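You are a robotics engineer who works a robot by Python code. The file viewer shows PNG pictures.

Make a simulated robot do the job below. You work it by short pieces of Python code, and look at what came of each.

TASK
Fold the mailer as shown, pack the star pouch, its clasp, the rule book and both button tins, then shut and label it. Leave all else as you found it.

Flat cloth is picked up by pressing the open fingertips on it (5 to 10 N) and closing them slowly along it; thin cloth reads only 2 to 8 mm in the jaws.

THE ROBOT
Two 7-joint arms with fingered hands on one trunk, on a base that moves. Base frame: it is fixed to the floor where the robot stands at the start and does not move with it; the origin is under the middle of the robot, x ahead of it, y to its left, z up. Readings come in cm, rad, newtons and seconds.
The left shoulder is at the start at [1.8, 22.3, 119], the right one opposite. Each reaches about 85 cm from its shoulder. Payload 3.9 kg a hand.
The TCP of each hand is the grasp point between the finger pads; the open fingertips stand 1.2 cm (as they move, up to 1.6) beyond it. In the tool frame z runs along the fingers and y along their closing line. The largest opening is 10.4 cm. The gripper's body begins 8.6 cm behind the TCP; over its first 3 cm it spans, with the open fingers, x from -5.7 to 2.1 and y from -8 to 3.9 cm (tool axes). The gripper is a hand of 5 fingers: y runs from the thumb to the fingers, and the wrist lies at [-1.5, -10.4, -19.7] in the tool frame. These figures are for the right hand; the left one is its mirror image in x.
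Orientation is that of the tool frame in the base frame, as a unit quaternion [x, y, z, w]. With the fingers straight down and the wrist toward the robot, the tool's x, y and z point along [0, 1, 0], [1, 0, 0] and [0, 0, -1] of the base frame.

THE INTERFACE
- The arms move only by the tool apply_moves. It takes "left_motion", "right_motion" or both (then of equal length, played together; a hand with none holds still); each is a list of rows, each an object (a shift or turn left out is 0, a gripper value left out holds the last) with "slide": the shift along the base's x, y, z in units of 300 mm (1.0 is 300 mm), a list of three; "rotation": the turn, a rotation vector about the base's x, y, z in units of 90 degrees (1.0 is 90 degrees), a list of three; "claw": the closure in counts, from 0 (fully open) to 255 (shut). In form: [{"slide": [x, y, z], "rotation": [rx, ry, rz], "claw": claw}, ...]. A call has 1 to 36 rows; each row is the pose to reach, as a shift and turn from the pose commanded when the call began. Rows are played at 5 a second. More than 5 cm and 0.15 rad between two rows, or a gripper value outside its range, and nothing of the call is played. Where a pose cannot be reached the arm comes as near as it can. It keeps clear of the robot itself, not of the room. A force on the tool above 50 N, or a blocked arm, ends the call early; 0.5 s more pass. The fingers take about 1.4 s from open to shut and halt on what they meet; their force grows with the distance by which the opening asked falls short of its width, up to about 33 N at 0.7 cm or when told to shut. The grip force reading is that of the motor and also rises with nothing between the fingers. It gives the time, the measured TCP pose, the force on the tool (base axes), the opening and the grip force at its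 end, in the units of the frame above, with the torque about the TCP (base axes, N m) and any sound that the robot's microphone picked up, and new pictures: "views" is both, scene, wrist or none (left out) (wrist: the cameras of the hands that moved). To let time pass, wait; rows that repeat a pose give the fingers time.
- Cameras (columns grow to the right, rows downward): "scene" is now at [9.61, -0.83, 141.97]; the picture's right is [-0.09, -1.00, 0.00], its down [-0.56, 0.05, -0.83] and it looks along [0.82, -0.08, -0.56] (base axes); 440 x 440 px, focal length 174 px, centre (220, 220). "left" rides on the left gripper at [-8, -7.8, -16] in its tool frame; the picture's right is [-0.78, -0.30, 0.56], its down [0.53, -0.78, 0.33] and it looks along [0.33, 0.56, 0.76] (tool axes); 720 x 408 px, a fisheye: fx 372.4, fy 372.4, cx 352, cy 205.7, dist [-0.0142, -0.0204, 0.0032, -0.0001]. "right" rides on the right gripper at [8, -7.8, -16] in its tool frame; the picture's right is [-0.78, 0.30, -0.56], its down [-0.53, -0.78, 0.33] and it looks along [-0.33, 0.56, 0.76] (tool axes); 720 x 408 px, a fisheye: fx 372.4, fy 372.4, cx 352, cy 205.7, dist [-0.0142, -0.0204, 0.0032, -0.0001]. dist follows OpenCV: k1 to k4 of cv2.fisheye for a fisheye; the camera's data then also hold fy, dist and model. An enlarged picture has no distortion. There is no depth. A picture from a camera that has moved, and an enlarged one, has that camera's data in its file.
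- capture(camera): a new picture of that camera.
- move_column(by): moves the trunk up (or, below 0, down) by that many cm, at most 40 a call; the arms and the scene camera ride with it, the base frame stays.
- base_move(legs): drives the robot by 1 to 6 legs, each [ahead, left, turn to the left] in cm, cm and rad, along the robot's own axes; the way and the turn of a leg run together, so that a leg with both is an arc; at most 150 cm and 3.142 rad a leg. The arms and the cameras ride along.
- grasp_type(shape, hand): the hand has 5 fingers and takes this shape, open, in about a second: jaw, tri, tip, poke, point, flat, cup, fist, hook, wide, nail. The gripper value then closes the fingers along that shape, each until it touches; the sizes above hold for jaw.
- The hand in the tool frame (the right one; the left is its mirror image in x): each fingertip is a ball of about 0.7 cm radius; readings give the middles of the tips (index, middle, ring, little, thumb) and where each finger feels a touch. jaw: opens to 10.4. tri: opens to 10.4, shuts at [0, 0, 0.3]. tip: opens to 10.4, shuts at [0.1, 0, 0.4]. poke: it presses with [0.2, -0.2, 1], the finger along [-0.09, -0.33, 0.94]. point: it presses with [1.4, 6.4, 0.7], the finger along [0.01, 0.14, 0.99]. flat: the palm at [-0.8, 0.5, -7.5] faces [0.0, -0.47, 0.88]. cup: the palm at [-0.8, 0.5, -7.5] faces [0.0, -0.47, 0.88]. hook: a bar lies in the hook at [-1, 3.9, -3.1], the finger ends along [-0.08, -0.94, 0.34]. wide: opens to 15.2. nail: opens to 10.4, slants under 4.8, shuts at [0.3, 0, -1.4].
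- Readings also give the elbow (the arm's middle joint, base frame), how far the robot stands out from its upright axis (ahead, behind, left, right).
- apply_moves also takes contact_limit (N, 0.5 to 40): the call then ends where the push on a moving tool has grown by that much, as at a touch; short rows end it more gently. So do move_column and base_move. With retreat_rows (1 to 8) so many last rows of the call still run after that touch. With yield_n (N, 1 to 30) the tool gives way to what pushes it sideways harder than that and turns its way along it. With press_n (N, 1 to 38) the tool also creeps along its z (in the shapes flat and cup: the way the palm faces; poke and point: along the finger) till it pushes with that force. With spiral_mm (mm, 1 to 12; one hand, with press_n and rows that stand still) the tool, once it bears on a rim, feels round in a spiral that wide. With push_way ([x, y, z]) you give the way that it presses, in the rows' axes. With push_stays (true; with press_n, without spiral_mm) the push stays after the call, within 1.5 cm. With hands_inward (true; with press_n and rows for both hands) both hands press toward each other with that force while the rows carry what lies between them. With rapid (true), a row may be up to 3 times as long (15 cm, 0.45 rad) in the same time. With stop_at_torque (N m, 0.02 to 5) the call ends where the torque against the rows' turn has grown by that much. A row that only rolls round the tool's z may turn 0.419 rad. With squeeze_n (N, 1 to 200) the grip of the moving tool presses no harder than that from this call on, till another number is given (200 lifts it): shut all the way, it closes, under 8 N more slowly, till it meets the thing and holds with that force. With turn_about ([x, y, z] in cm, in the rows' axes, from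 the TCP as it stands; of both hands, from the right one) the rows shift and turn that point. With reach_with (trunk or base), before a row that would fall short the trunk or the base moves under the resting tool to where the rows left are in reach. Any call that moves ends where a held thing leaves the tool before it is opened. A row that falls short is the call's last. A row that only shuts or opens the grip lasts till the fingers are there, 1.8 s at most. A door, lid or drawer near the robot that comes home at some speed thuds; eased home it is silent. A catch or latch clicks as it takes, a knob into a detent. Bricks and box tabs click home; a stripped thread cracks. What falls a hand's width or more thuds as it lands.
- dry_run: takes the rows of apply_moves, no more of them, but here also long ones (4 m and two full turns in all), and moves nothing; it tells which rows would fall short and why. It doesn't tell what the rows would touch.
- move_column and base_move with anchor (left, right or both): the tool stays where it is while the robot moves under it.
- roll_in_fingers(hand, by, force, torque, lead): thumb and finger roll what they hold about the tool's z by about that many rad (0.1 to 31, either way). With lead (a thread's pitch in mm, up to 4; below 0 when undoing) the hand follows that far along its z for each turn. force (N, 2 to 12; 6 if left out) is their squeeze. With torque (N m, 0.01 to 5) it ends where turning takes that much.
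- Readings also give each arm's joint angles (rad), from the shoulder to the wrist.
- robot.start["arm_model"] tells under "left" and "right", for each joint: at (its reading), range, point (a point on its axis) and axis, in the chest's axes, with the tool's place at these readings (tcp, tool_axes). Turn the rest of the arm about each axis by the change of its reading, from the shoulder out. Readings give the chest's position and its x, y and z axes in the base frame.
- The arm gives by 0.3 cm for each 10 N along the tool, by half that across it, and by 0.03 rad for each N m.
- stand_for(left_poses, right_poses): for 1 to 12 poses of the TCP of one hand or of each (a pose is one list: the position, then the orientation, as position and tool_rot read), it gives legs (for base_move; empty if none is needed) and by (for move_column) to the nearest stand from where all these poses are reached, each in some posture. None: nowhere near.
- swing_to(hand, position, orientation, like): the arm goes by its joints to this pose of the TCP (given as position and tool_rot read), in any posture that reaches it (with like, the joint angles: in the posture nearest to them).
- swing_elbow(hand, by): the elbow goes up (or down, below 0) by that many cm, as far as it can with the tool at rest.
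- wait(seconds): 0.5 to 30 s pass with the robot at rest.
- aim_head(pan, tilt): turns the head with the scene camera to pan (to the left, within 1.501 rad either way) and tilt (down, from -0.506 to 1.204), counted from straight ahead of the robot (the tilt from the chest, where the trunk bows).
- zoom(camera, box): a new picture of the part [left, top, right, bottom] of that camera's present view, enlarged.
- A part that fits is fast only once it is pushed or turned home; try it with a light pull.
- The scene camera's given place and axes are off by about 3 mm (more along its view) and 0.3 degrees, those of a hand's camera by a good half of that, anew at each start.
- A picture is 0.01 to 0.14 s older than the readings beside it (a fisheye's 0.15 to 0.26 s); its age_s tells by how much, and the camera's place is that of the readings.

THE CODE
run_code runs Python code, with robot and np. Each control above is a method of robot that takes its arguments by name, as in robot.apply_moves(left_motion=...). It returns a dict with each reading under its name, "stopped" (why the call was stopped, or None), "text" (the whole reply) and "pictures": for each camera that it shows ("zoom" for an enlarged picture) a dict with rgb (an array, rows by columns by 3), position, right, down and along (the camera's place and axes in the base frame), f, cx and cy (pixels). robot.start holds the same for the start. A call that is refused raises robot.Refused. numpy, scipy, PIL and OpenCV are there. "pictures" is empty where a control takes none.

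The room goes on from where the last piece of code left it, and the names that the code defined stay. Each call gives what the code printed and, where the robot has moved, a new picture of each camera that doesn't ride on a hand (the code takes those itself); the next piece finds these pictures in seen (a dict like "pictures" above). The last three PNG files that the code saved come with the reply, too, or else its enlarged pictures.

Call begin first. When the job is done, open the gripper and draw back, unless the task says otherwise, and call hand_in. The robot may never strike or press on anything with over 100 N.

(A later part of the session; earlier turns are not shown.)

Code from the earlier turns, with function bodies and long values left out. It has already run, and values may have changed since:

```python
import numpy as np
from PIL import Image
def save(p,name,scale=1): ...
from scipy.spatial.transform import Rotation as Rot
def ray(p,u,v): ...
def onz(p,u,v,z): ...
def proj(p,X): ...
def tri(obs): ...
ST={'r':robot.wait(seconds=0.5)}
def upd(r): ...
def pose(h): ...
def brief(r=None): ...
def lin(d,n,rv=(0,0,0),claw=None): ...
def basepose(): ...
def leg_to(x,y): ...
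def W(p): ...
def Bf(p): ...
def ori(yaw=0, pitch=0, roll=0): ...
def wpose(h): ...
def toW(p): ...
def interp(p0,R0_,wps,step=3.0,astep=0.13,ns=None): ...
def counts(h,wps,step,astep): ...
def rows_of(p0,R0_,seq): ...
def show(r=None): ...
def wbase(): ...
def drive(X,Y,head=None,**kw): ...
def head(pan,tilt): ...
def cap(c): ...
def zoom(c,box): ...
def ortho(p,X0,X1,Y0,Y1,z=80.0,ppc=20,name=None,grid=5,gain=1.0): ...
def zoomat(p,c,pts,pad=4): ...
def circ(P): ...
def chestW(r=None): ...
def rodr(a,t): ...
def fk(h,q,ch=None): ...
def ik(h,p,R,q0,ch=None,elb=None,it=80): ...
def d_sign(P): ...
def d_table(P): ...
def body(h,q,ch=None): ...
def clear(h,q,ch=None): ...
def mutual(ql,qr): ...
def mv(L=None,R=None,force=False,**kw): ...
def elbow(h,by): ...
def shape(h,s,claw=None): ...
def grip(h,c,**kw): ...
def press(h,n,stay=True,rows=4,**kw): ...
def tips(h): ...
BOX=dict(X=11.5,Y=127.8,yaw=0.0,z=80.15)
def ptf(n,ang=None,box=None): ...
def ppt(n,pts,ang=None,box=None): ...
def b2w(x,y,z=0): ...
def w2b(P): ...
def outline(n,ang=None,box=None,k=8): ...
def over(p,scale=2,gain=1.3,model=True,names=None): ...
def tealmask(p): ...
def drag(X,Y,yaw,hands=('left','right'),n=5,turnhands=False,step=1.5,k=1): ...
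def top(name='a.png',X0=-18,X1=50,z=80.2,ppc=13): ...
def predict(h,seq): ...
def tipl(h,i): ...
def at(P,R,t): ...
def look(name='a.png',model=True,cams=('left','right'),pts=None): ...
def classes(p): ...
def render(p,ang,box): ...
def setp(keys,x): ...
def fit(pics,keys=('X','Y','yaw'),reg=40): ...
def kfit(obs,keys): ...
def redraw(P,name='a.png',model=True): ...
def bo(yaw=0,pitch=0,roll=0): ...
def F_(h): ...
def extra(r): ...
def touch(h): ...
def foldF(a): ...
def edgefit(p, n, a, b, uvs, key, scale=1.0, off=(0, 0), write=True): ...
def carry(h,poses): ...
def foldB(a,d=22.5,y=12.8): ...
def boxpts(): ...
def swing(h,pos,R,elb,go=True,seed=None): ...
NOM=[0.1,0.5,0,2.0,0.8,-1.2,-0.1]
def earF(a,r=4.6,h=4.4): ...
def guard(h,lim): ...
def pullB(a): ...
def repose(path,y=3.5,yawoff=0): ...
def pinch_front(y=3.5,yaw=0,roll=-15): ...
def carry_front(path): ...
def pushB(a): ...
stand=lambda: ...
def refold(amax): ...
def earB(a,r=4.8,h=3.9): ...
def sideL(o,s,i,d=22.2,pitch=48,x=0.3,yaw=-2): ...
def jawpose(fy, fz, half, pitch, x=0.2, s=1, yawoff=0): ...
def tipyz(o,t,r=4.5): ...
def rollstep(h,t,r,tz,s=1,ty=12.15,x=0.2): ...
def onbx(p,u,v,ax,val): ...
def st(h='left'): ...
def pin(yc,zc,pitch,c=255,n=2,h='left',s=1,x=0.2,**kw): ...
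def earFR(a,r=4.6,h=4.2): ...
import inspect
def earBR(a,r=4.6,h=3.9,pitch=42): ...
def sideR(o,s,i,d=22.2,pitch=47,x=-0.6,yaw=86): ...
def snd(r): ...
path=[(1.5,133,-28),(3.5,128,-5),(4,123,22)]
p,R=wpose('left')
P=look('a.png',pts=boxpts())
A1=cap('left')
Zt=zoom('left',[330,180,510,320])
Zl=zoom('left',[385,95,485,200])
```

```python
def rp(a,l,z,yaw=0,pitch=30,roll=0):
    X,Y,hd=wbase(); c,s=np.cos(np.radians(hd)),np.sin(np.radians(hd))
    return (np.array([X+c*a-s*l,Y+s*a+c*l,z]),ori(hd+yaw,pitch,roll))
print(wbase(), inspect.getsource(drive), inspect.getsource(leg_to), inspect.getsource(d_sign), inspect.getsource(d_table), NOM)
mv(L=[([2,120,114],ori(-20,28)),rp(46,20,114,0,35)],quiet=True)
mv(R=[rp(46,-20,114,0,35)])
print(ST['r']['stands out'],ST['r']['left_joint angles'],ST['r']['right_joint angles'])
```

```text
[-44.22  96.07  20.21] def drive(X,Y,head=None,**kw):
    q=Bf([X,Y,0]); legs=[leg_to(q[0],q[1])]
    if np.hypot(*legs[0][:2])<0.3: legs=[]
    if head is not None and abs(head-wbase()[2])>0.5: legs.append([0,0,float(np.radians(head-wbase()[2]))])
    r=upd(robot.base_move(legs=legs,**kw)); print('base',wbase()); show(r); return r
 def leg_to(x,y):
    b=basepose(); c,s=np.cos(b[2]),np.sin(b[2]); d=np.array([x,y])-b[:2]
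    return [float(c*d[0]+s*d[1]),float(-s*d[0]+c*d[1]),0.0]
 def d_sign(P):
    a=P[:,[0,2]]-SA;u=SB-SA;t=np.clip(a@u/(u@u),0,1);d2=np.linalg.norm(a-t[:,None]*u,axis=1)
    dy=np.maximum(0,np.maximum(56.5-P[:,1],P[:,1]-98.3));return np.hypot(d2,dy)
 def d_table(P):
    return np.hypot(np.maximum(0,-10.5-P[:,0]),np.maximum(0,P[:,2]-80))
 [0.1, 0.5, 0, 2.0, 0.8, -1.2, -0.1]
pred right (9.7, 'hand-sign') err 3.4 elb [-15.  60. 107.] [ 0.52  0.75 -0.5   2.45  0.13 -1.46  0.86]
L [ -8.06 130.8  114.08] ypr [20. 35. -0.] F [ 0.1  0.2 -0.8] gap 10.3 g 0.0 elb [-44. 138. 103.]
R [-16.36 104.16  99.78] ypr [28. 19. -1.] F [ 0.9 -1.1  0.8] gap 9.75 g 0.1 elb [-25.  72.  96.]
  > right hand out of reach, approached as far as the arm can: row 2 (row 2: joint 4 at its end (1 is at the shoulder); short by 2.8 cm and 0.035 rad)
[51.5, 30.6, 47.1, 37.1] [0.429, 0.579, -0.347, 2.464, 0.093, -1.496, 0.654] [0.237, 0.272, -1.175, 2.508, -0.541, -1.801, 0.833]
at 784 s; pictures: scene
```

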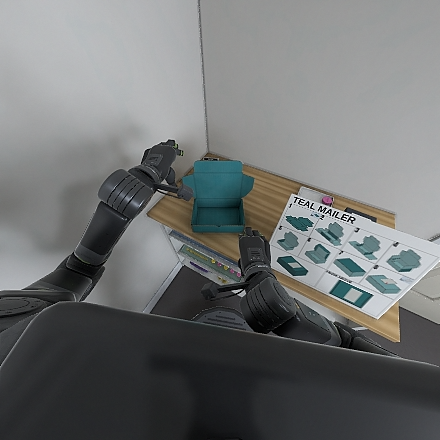

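```python
drive(-62,82)
mv(R=[rp(46,-8,103,0,25),rp(52,-20,114,0,35)],L=[rp(50,20,114,0,35),rp(52,20,114,0,35)])
print(ST['r']['stands out'],ST['r']['left_joint angles'],ST['r']['right_joint angles'])
head(-0.9,0.7)
```

```text
base [-61.46  81.9   20.32]
L [-26.11 116.91 114.1 ] ypr [21. 35. -0.] F [-0.2 -0.7  0.5] gap 10.3 g 0.0 elb [-62. 124. 103.]
R [-34.24  89.88  99.73] ypr [28. 20. -0.] F [ 0.1 -0.  -0.1] gap 9.75 g 0.0 elb [-43.  58.  96.]
L [-19.51 118.66 114.05] ypr [20. 35.  0.] F [ 0.2 -0.3 -0.8] gap 10.3 g 0.0 elb [-58. 124. 104.]
R [ -5.61  81.27 113.83] ypr [20. 35.  0.] F [-0.2  0.5  1.1] gap 9.75 g 0.0 elb [-31.  50. 106.]
[58.1, 30.5, 45.1, 48.0] [0.552, 0.515, -0.387, 2.232, 0.099, -1.389, 0.611] [0.586, 0.616, -0.457, 2.232, 0.134, -1.367, 0.716]
at 794 s; pictures: scene
```

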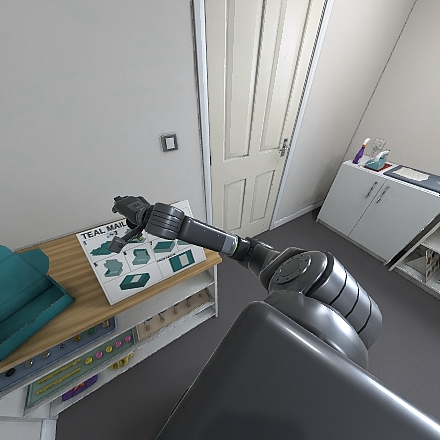

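```python
elbow('right',-8); elbow('left',-6); print(ST['r']['stands out'])
head(-1.5,0.75)
S=cap('scene'); ortho(S,-140,60,-110,90,z=0,ppc=4,name='a.png',grid=20)
```

```text
L [-19.56 118.65 114.09] ypr [21. 35. -0.] F [ 0.3 -0.  -0.1] gap 10.3 g 0.1 elb [-58. 124. 104.]
R [ -5.64  81.33 113.85] ypr [20. 35.  0.] F [-0.  -0.3 -0.3] gap 9.75 g 0.0 elb [-36.  61.  99.]
(18.6, 'hand-sign') [0.449, 0.218, -0.154, 2.232, 0.038, -1.407, 0.262]
L [-19.54 118.59 114.09] ypr [20. 35. -0.] F [-1.   0.1  0.2] gap 10.3 g 0.0 elb [-55. 113.  99.]
R [ -5.62  81.26 113.85] ypr [20. 35.  0.] F [ 0.1 -0.9  0.4] gap 9.75 g 0.1 elb [-36.  60.  99.]
(33.7, 'hand-lwall') [0.45, 0.155, -0.131, 2.231, 0.014, -1.414, 0.202]
[58.2, 30.5, 32.7, 35.1]
at 801 s; pictures: scene, a.png
```

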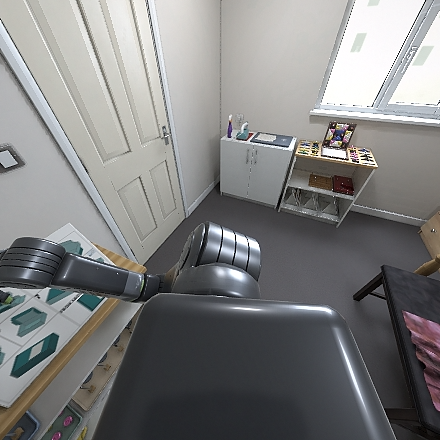

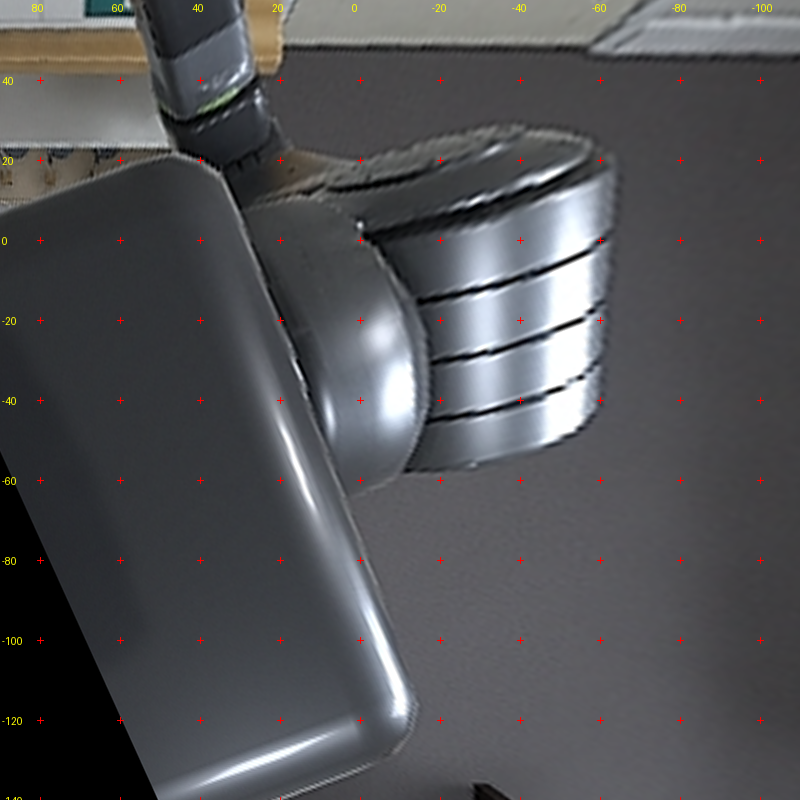

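```python
drive(-58,5,90)
drive(-8,5)
head(-0.3,0.85)
print(ST['r']['stands out'])
S=cap('scene'); Z=zoomat(S,'scene',[[x,y,80] for x in(-5,40) for y in(48,85)]); over(Z,3,1.3,False).save('a.png')
```

```text
base [-57.76   4.93  90.74]
L [-78.14  57.04 114.05] ypr [91. 35. -0.] F [ 0.   0.6 -0.2] gap 10.3 g 0.0 elb [-85.  22.  99.]
R [-38.31  57.53 113.69] ypr [91. 35.  0.] F [ 0.3 -0.1 -0.2] gap 9.75 g 0.1 elb [-29.  22.  99.]
base [-7.2   5.18 90.57]
L [-27.41  57.14 114.07] ypr [91. 35. -0.] F [ 0.2 -0.9  0.3] gap 10.3 g 0.2 elb [-35.  22.  99.]
R [ 12.41  57.67 113.89] ypr [90. 35.  0.] F [-0.9 -0.1  0.4] gap 9.75 g 0.1 elb [22. 22. 99.]
[58.2, 30.5, 32.8, 35.1]
at 816 s; pictures: scene, a.png
```

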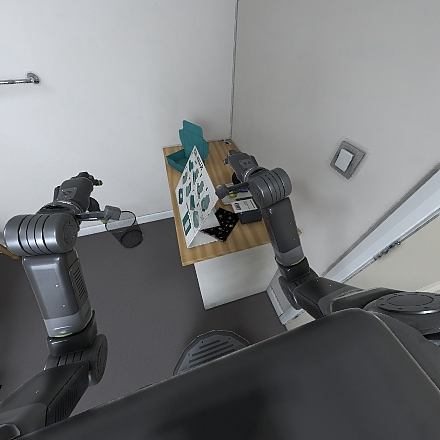

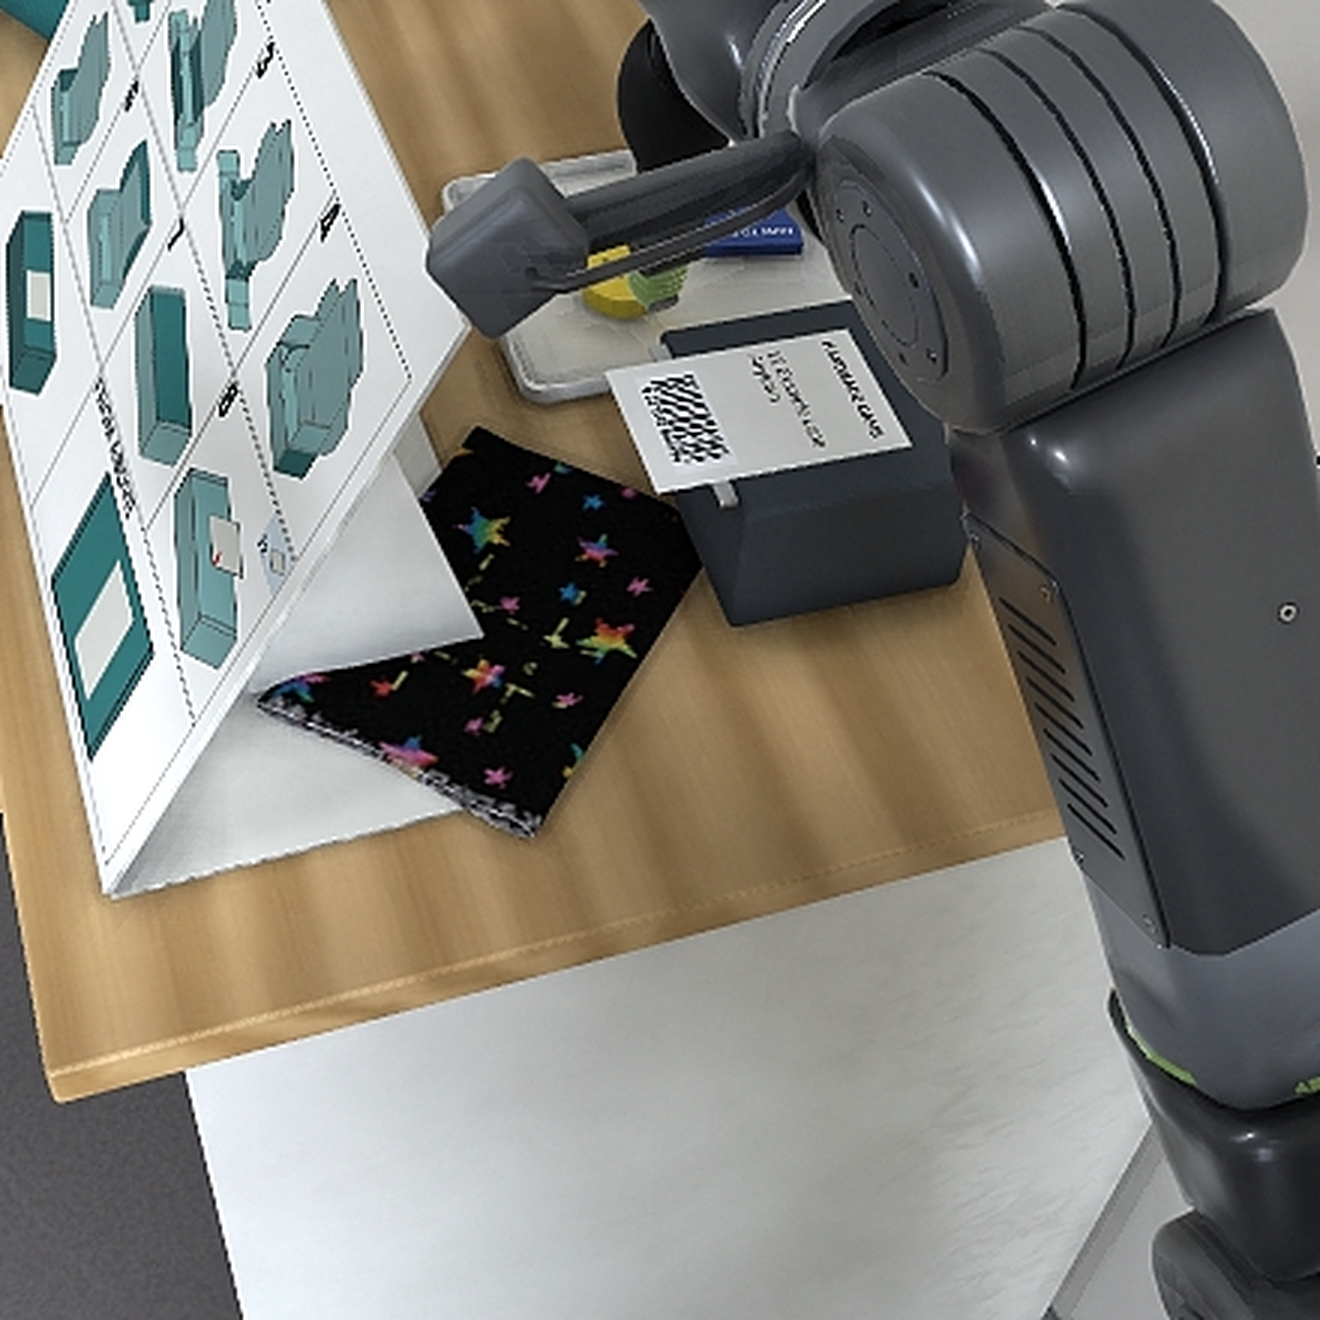

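```python
Zs=Z
ortho(Zs,-10,40,45,90,z=80.2,ppc=20,name='a.png',gain=1.3)
Rr=cap('right'); over(Rr,2,1.3,False).save('b.png')
```

```text
at 818 s; pictures: a.png, b.png
```

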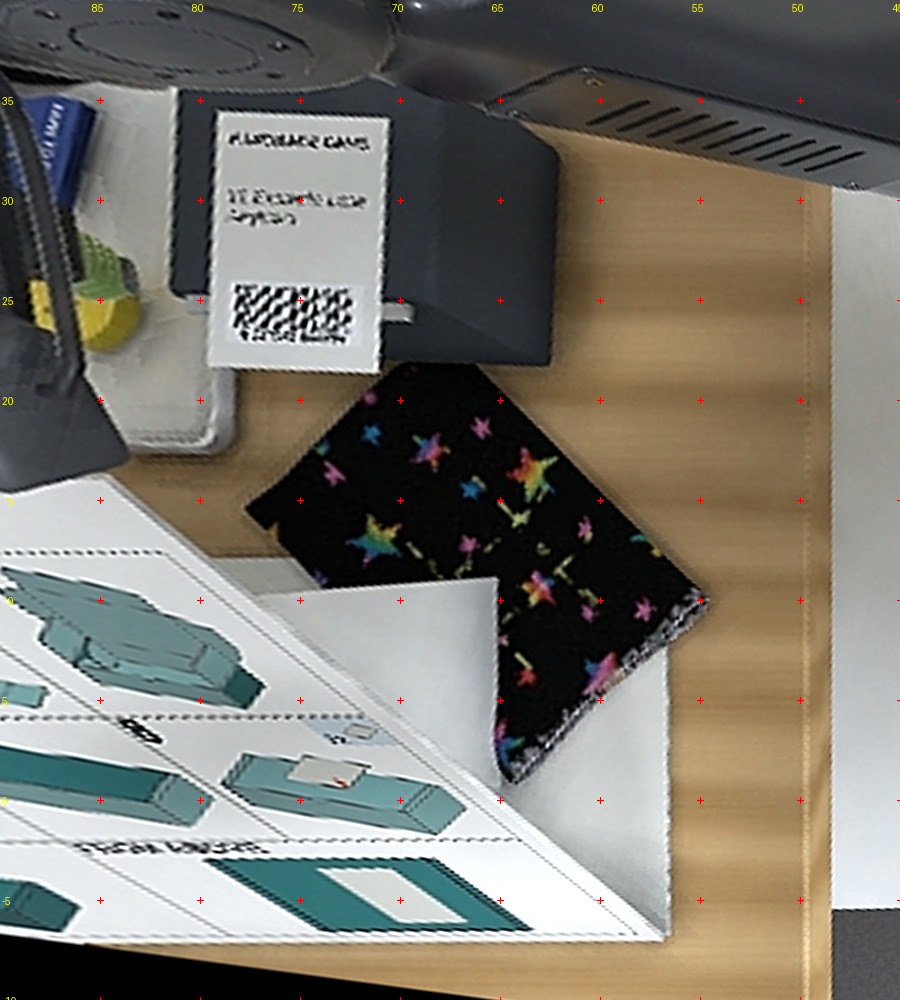

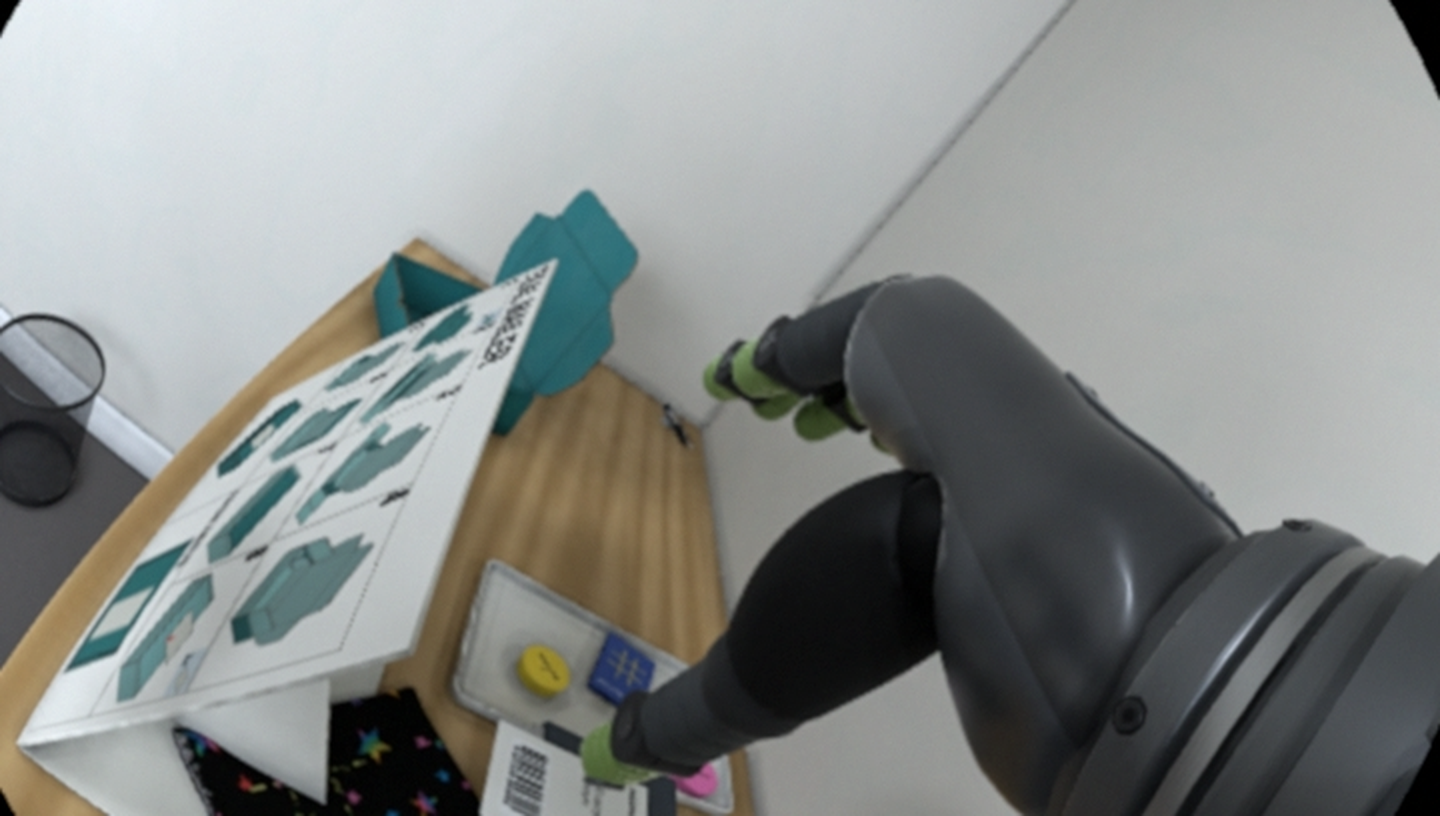

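```python
mv(R=[([20,54,110],ori(100,25)),([17,52,92],ori(105,8))])
print(ST['r']['right_joint angles'],ST['r']['stands out'])
Rr=cap('right'); over(Rr,2,1.5,False).save('a.png')
Zr=zoomat(Rr,'right',[[x,y,80] for x in(0,26) for y in(54,79)]); over(Zr,1.8,1.6,False).save('b.png')
```

```text
L [-27.43  57.26 114.19] ypr [91. 35. -0.] F [0.3 0.4 0.1] gap 10.3 g 0.0 elb [-35.  22.  99.]
R [17.12 51.97 91.97] ypr [105.   8.   0.] F [-0.2 -0.6 -0.7] gap 9.75 g 0.1 elb [28. 13. 98.]
[0.133, 0.389, -0.049, 1.984, 0.468, -1.276, -0.023] [58.1, 30.5, 32.8, 41.3]
at 825 s; pictures: scene, a.png, b.png
```

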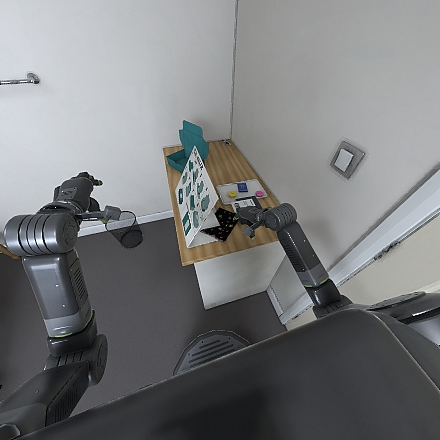

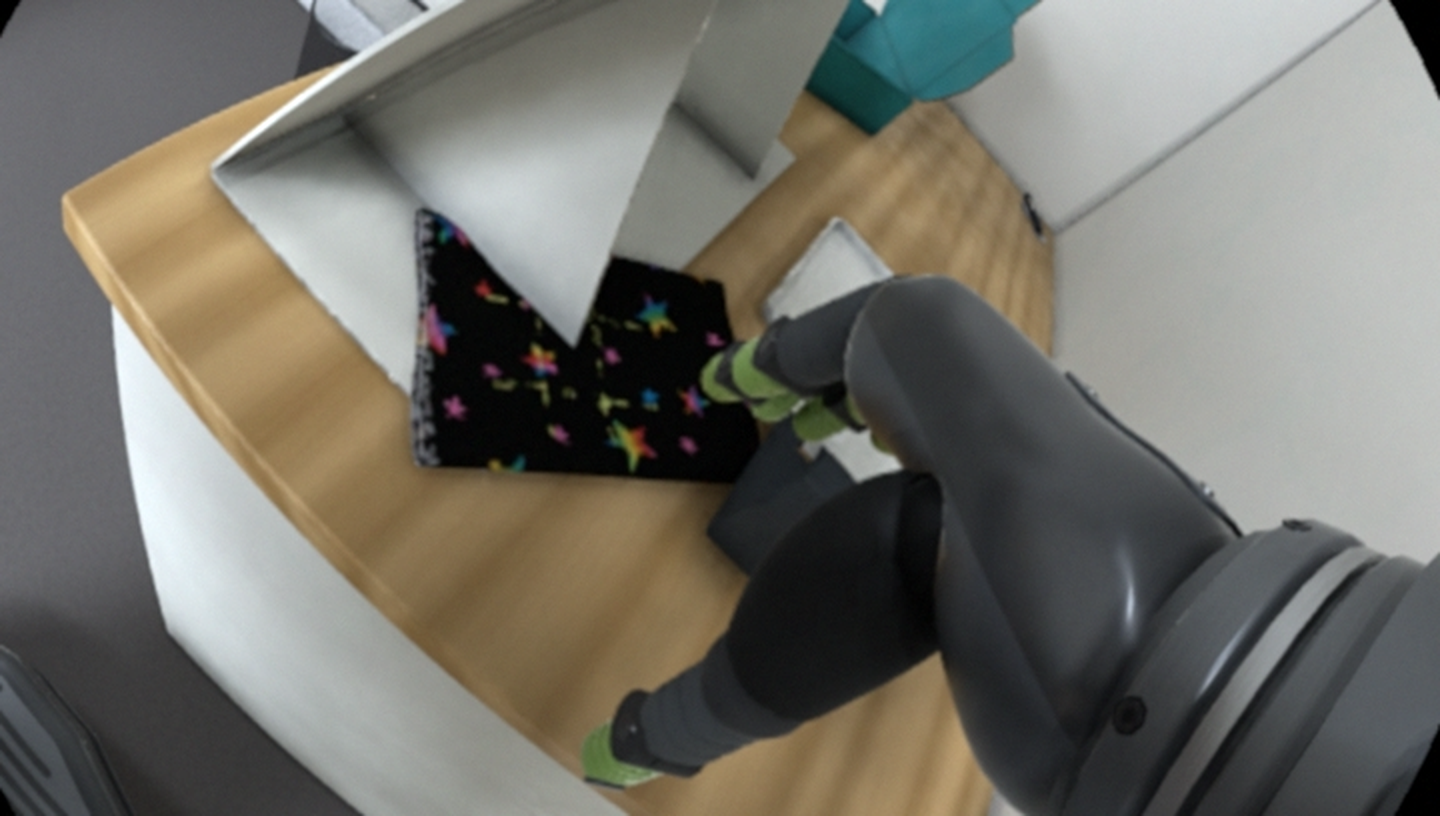

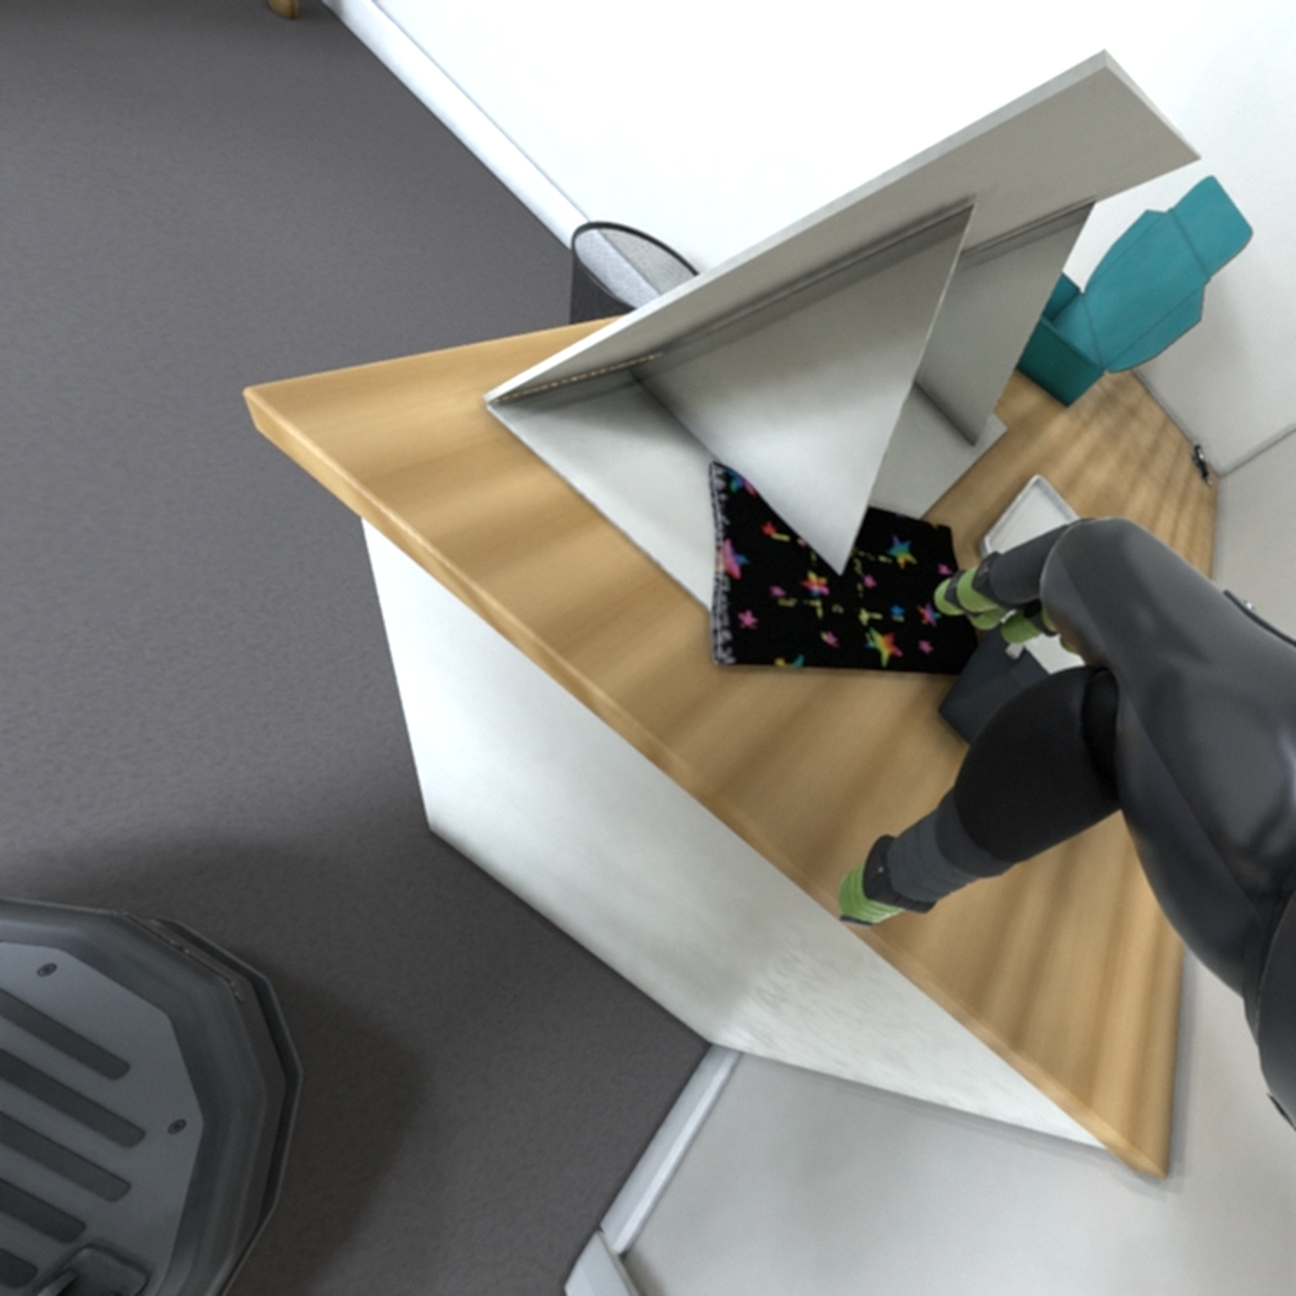

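```python
o=ori(100,0)
mv(R=[([14,56,88],o,140),([11.9,60.3,84],o,140)],step=2,quiet=True,squeeze_n=25)
mv(R=[([11.9,60.3,81.2],o)],step=1,contact_limit=3)
print(np.round(tips('right'),1),touch('right'))
Rr=cap('right'); over(Rr,2,1.5,False).save('a.png')
```

```text
near: right (2.4, 'cam-sign')
L [-27.46  57.31 114.15] ypr [91. 35. -0.] F [0.2 1.2 0.6] gap 10.3 g 0.1 elb [-35.  22.  99.]
R [12.06 60.24 81.47] ypr [100.  -0.   0.] F [ 0.4 -0.5  1.1] gap 4.71 g 0.1 elb [21. 21. 98.]
  > stopped in row 3 (right hand): the force on the tool changed by as much as was asked; the commanded pose now lies on the row's line, as far along as the tool got
[[10.9 63.1 81.1]
 [12.6 63.3 81.1]
 [14.2 63.7 81.3]
 [15.7 64.2 82.6]
 [12.7 57.2 81.2]] []
at 831 s; pictures: scene, a.png
```

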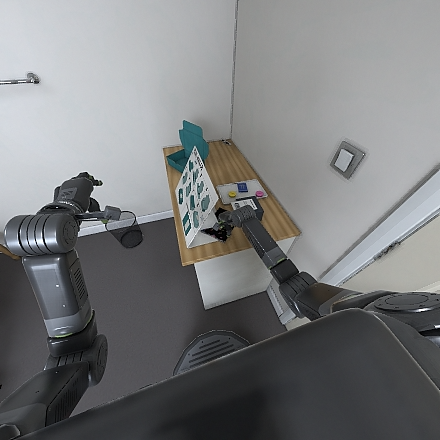

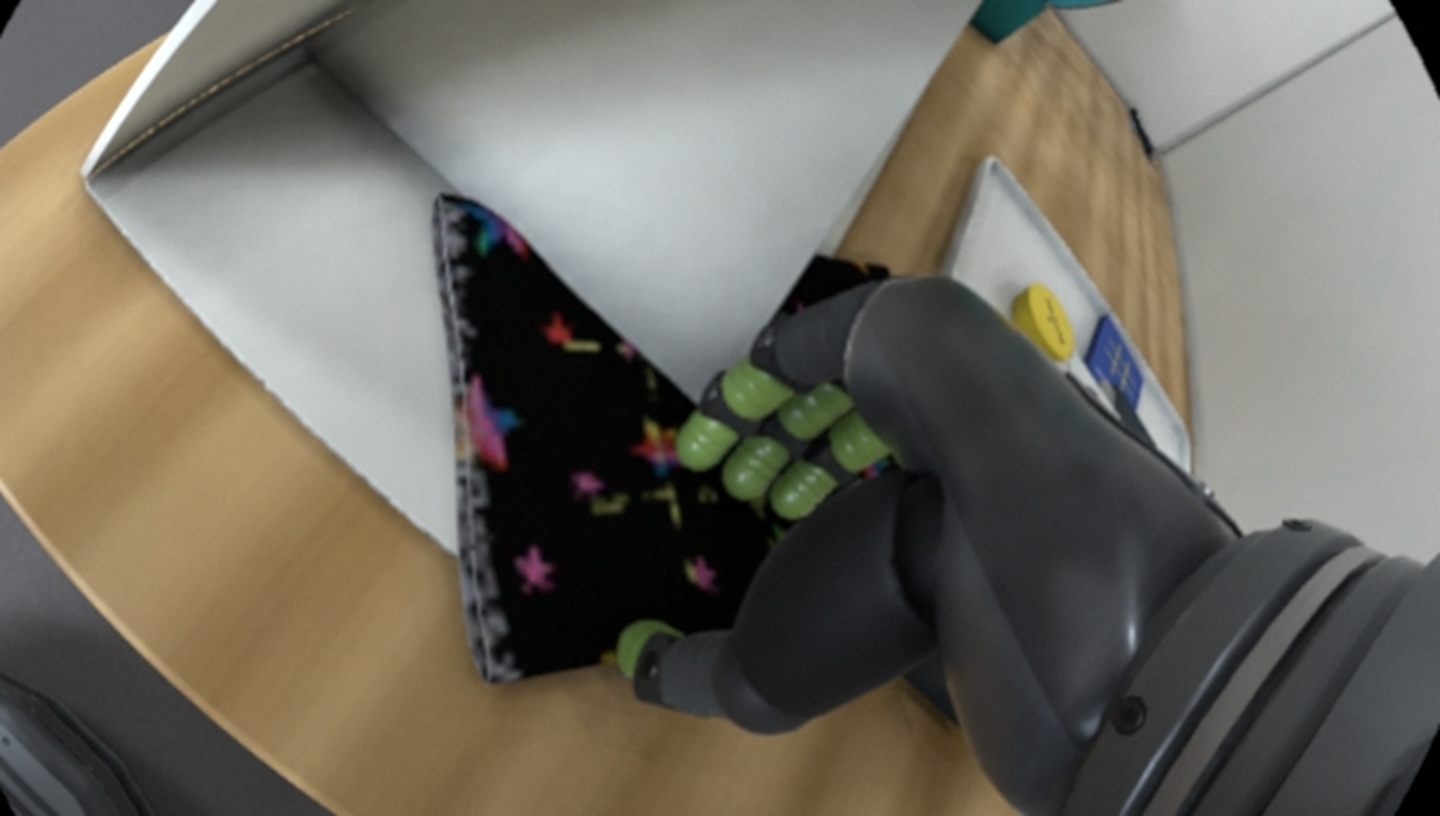

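```python
rows=[{'claw':140}]*4+[{'claw':int(c)} for c in np.linspace(146,255,18)]+[{'claw':255}]*3
r=upd(robot.apply_moves(right_motion=rows,press_n=7,squeeze_n=25)); show(r); print(touch('right'))
p,R=wpose('right')
mv(R=[(p+[0.3,-0.8,1.5],R)],step=0.6)
Rr=cap('right'); over(Rr,2,1.5,False).save('a.png')
```

```text
L [-27.49  57.25 114.18] ypr [91. 35. -0.] F [-0.3  0.1 -0.6] gap 10.3 g 0.0 elb [-35.  22.  99.]
R [12.   60.47 81.61] ypr [100.   1.   0.] F [1.3 1.3 8.6] gap 0.55 g 25.0 elb [21. 21. 98.]
[]
L [-27.5   57.26 113.99] ypr [91. 35. -0.] F [ 0.7 -0.1  0.5] gap 10.3 g 0.1 elb [-35.  22.  99.]
R [12.54 59.83 82.52] ypr [100.   0.  -0.] F [ 2.1  4.6 -1.9] gap 0.48 g 24.9 elb [22. 20. 98.]
at 839 s; pictures: scene, a.png
```

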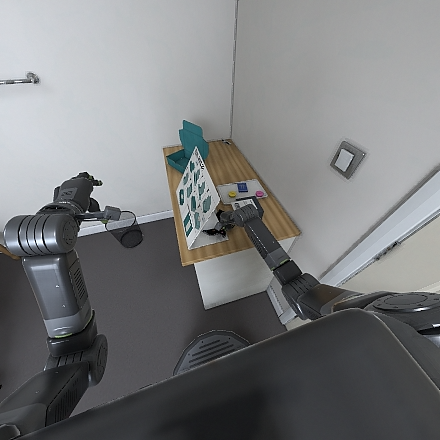

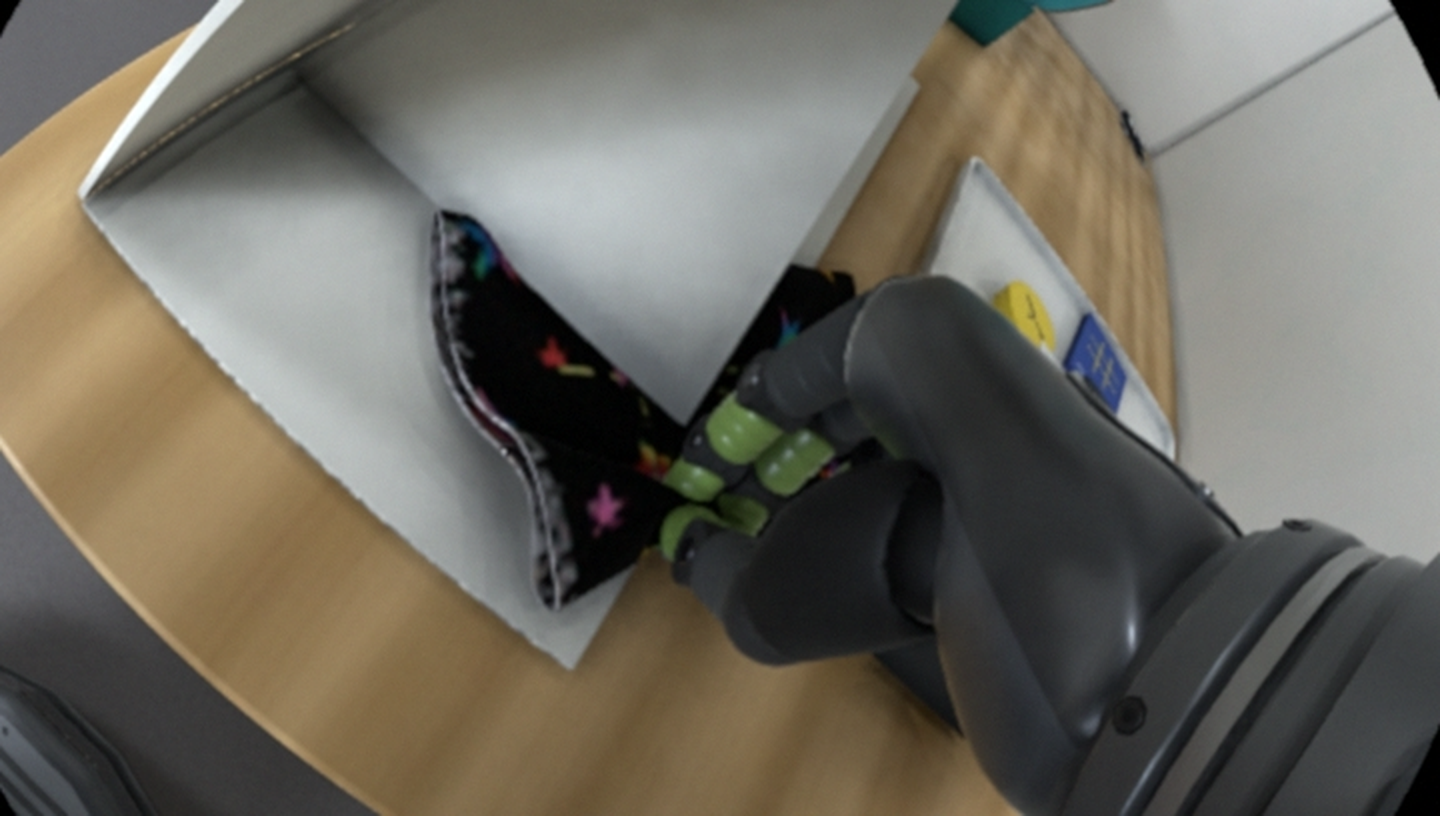

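```python
r=upd(robot.wait(seconds=1.0)); show(r)
S=cap('scene'); Z=zoomat(S,'scene',[[x,y,80] for x in(-5,30) for y in(50,80)]); over(Z,2.5,1.5,False).save('a.png')
ortho(Z,-10,40,45,90,z=80.2,ppc=20,name='b.png',gain=1.3)
```

```text
L [-27.53  57.23 114.  ] ypr [91. 35. -0.] F [-0.4 -0.1  0.9] gap 10.3 g 0.1 elb [-35.  22.  99.]
R [12.48 59.8  82.47] ypr [100.   0.  -0.] F [ 2.9  4.5 -1.4] gap 0.33 g 24.6 elb [22. 20. 98.]
at 841 s; pictures: scene, a.png, b.png
```

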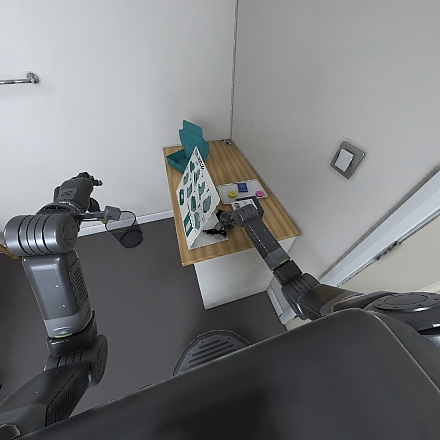

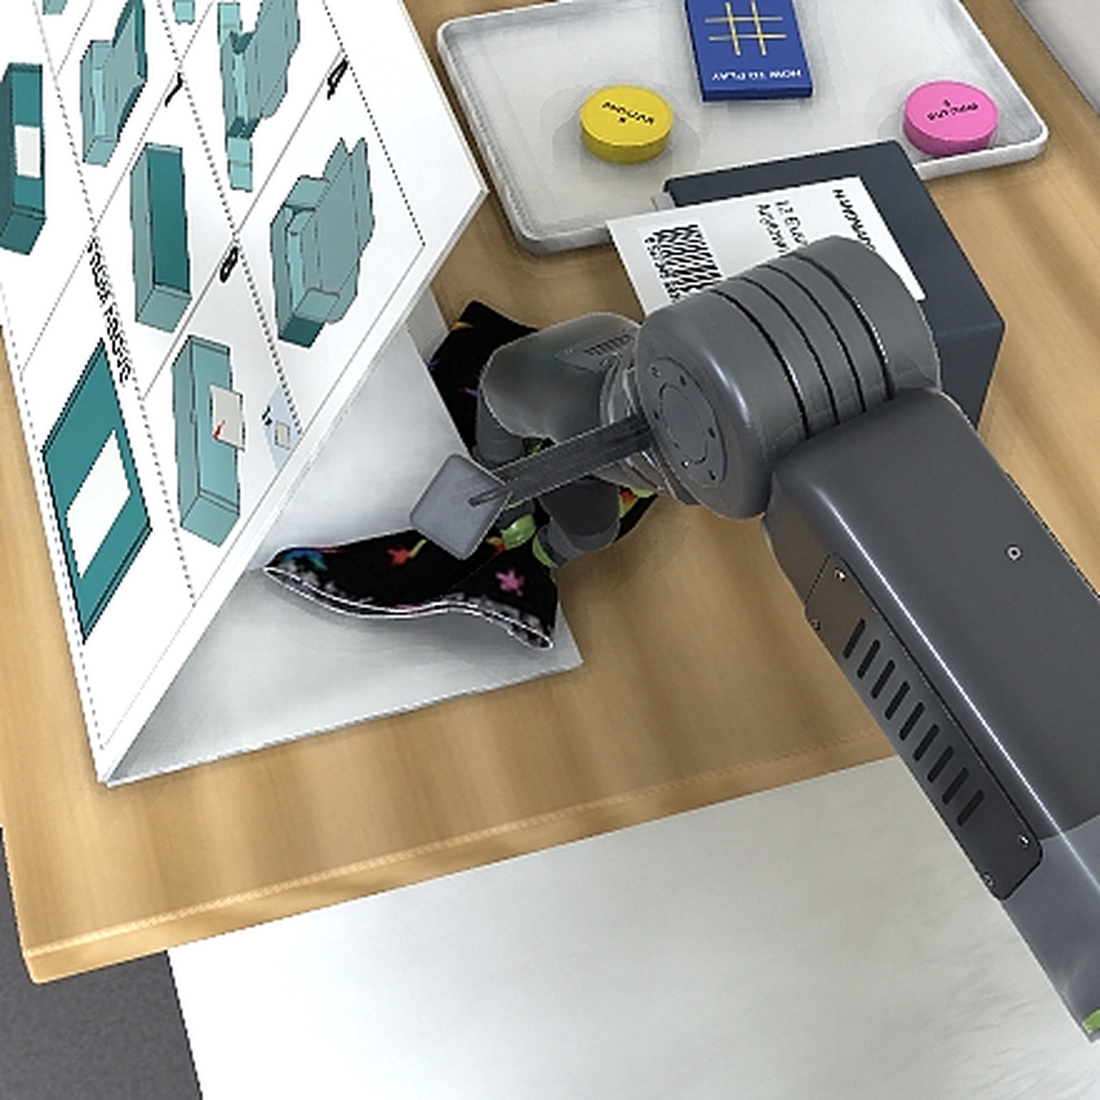

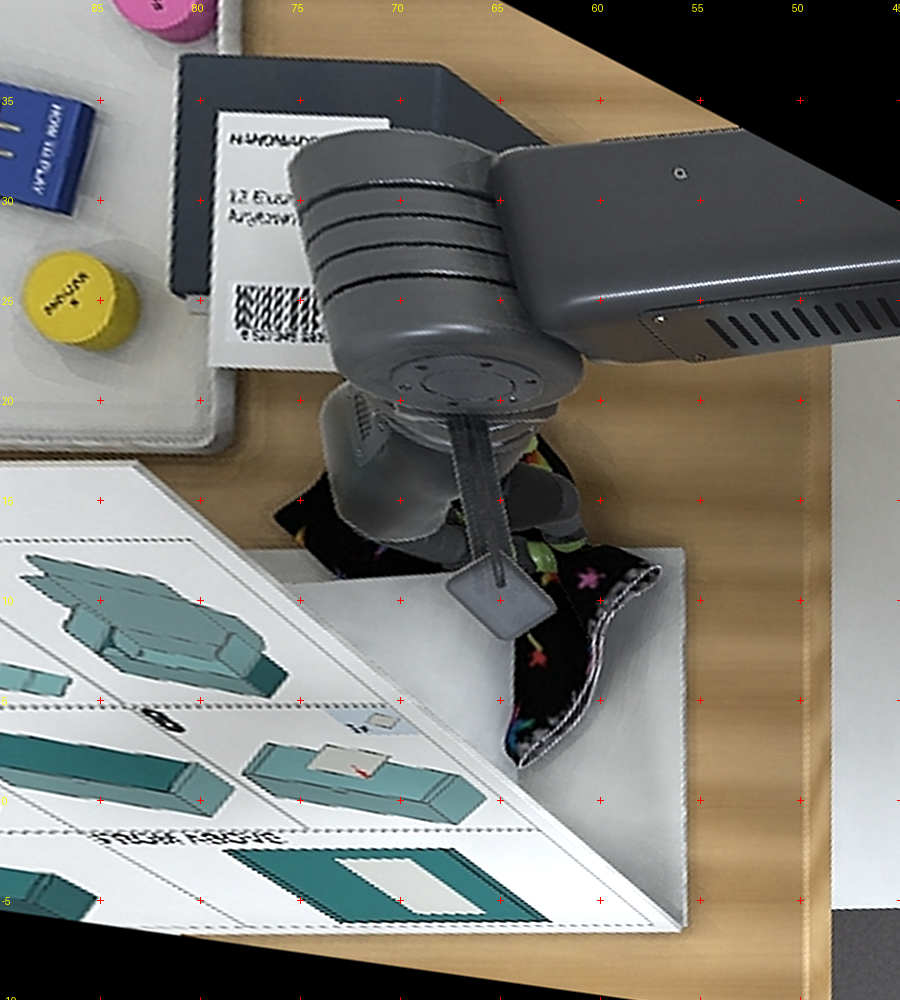

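```python
def chk(name='a.png'):
    S=cap('scene'); Z=zoomat(S,'scene',[[x,y,80] for x in(-8,30) for y in(50,80)])
    ortho(Z,-10,36,48,84,z=80.2,ppc=20,name='t.png',gain=1.3)
    Rr=cap('right'); I=Image.new('RGB',(720+900,920)); I.paste(Image.open('t.png'),(0,0)); I.paste(over(Rr,1.25,1.5,False),(720,0)); 
    Lr=cap('left'); I.paste(over(Lr,1,1.3,False),(720,510)); I.save(name)
    import os; os.remove('t.png'); return Z,Rr,Lr
o=ori(100,0)
for p in ([12.6,60.5,82.3],[13.5,60.8,82.2],[14.5,61,82.2]):
    mv(R=[(p,o)]*2,step=0.5,quiet=True); print(wpose('right')[0],F_('right'),ST['r']['right_finger_gap']); guard('right',10)
_=chk()
```

```text
near: right (2.8, 'cam-sign')
[12.45 60.29 82.36] [ 1.2  1.5 -0.1] 0.31
[13.39 60.82 82.11] [-1.8 -0.8 -0.3] 0.23
[14.76 60.98 82.3 ] [-0.9 -0.8  0.2] 0.23
at 846 s; pictures: scene, a.png
```

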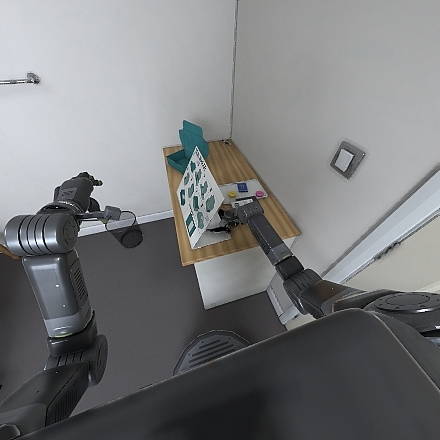

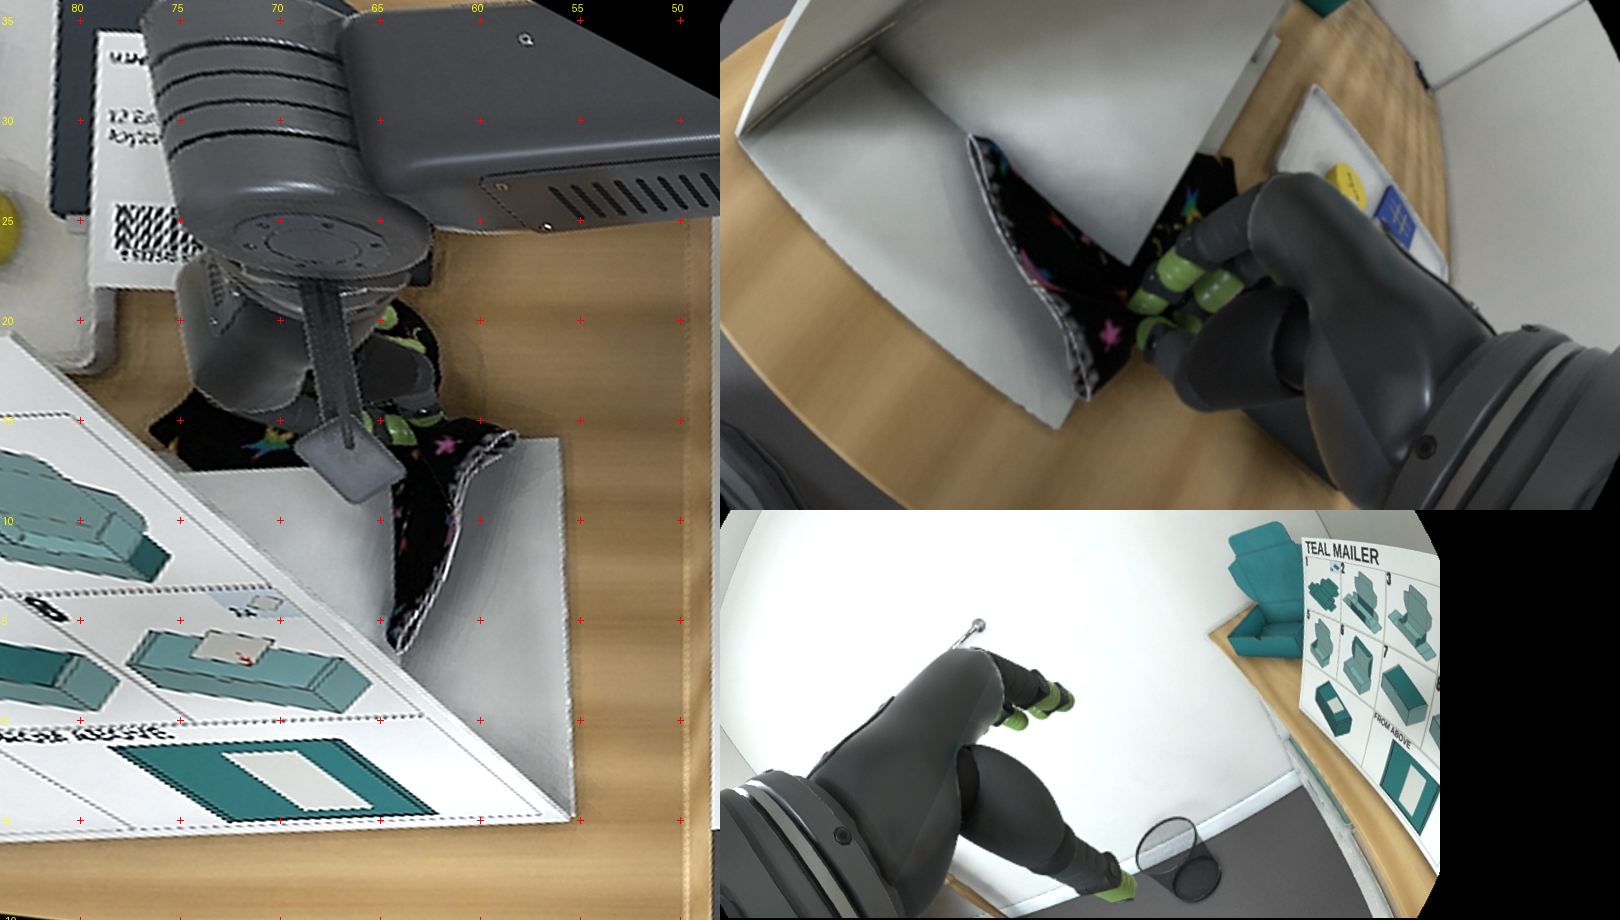

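```python
def sframe(C0,yaw):
    Q=Rot.from_euler('z',yaw,degrees=True)
    return np.array([*C0,80.3]),Q.apply([0,1,0]),Q.apply([0.488,0,0.873]),Q.apply([-0.873,0,0.488])
C0,e_,u_,n_=sframe((-4.9,55.3),2.4)
Rs=Rot.from_matrix(np.c_[np.cross(-n_,e_),-n_,e_])
Pp=C0+7.5*u_+5*e_-0.2*n_
pre=Pp-10*e_
print(Pp,pre)
w=[([-24,56,104],ori(90,55),140),([-16,53,95],Rs*Rot.from_euler('z',60,degrees=True)),(pre+4*n_,Rs),(pre,Rs)]
for sg in (60,-60):
    Rm=Rs*Rot.from_euler('z',sg,degrees=True); print(sg,np.round(Rm.as_matrix()[:,1],2))
```

```text
[-1.28 60.46 86.75] [-0.86 50.46 86.75]
60 [ 0.01  0.   -1.  ]
-60 [0.86 0.04 0.51]
at 846 s; pictures: none, as the robot has not moved
```

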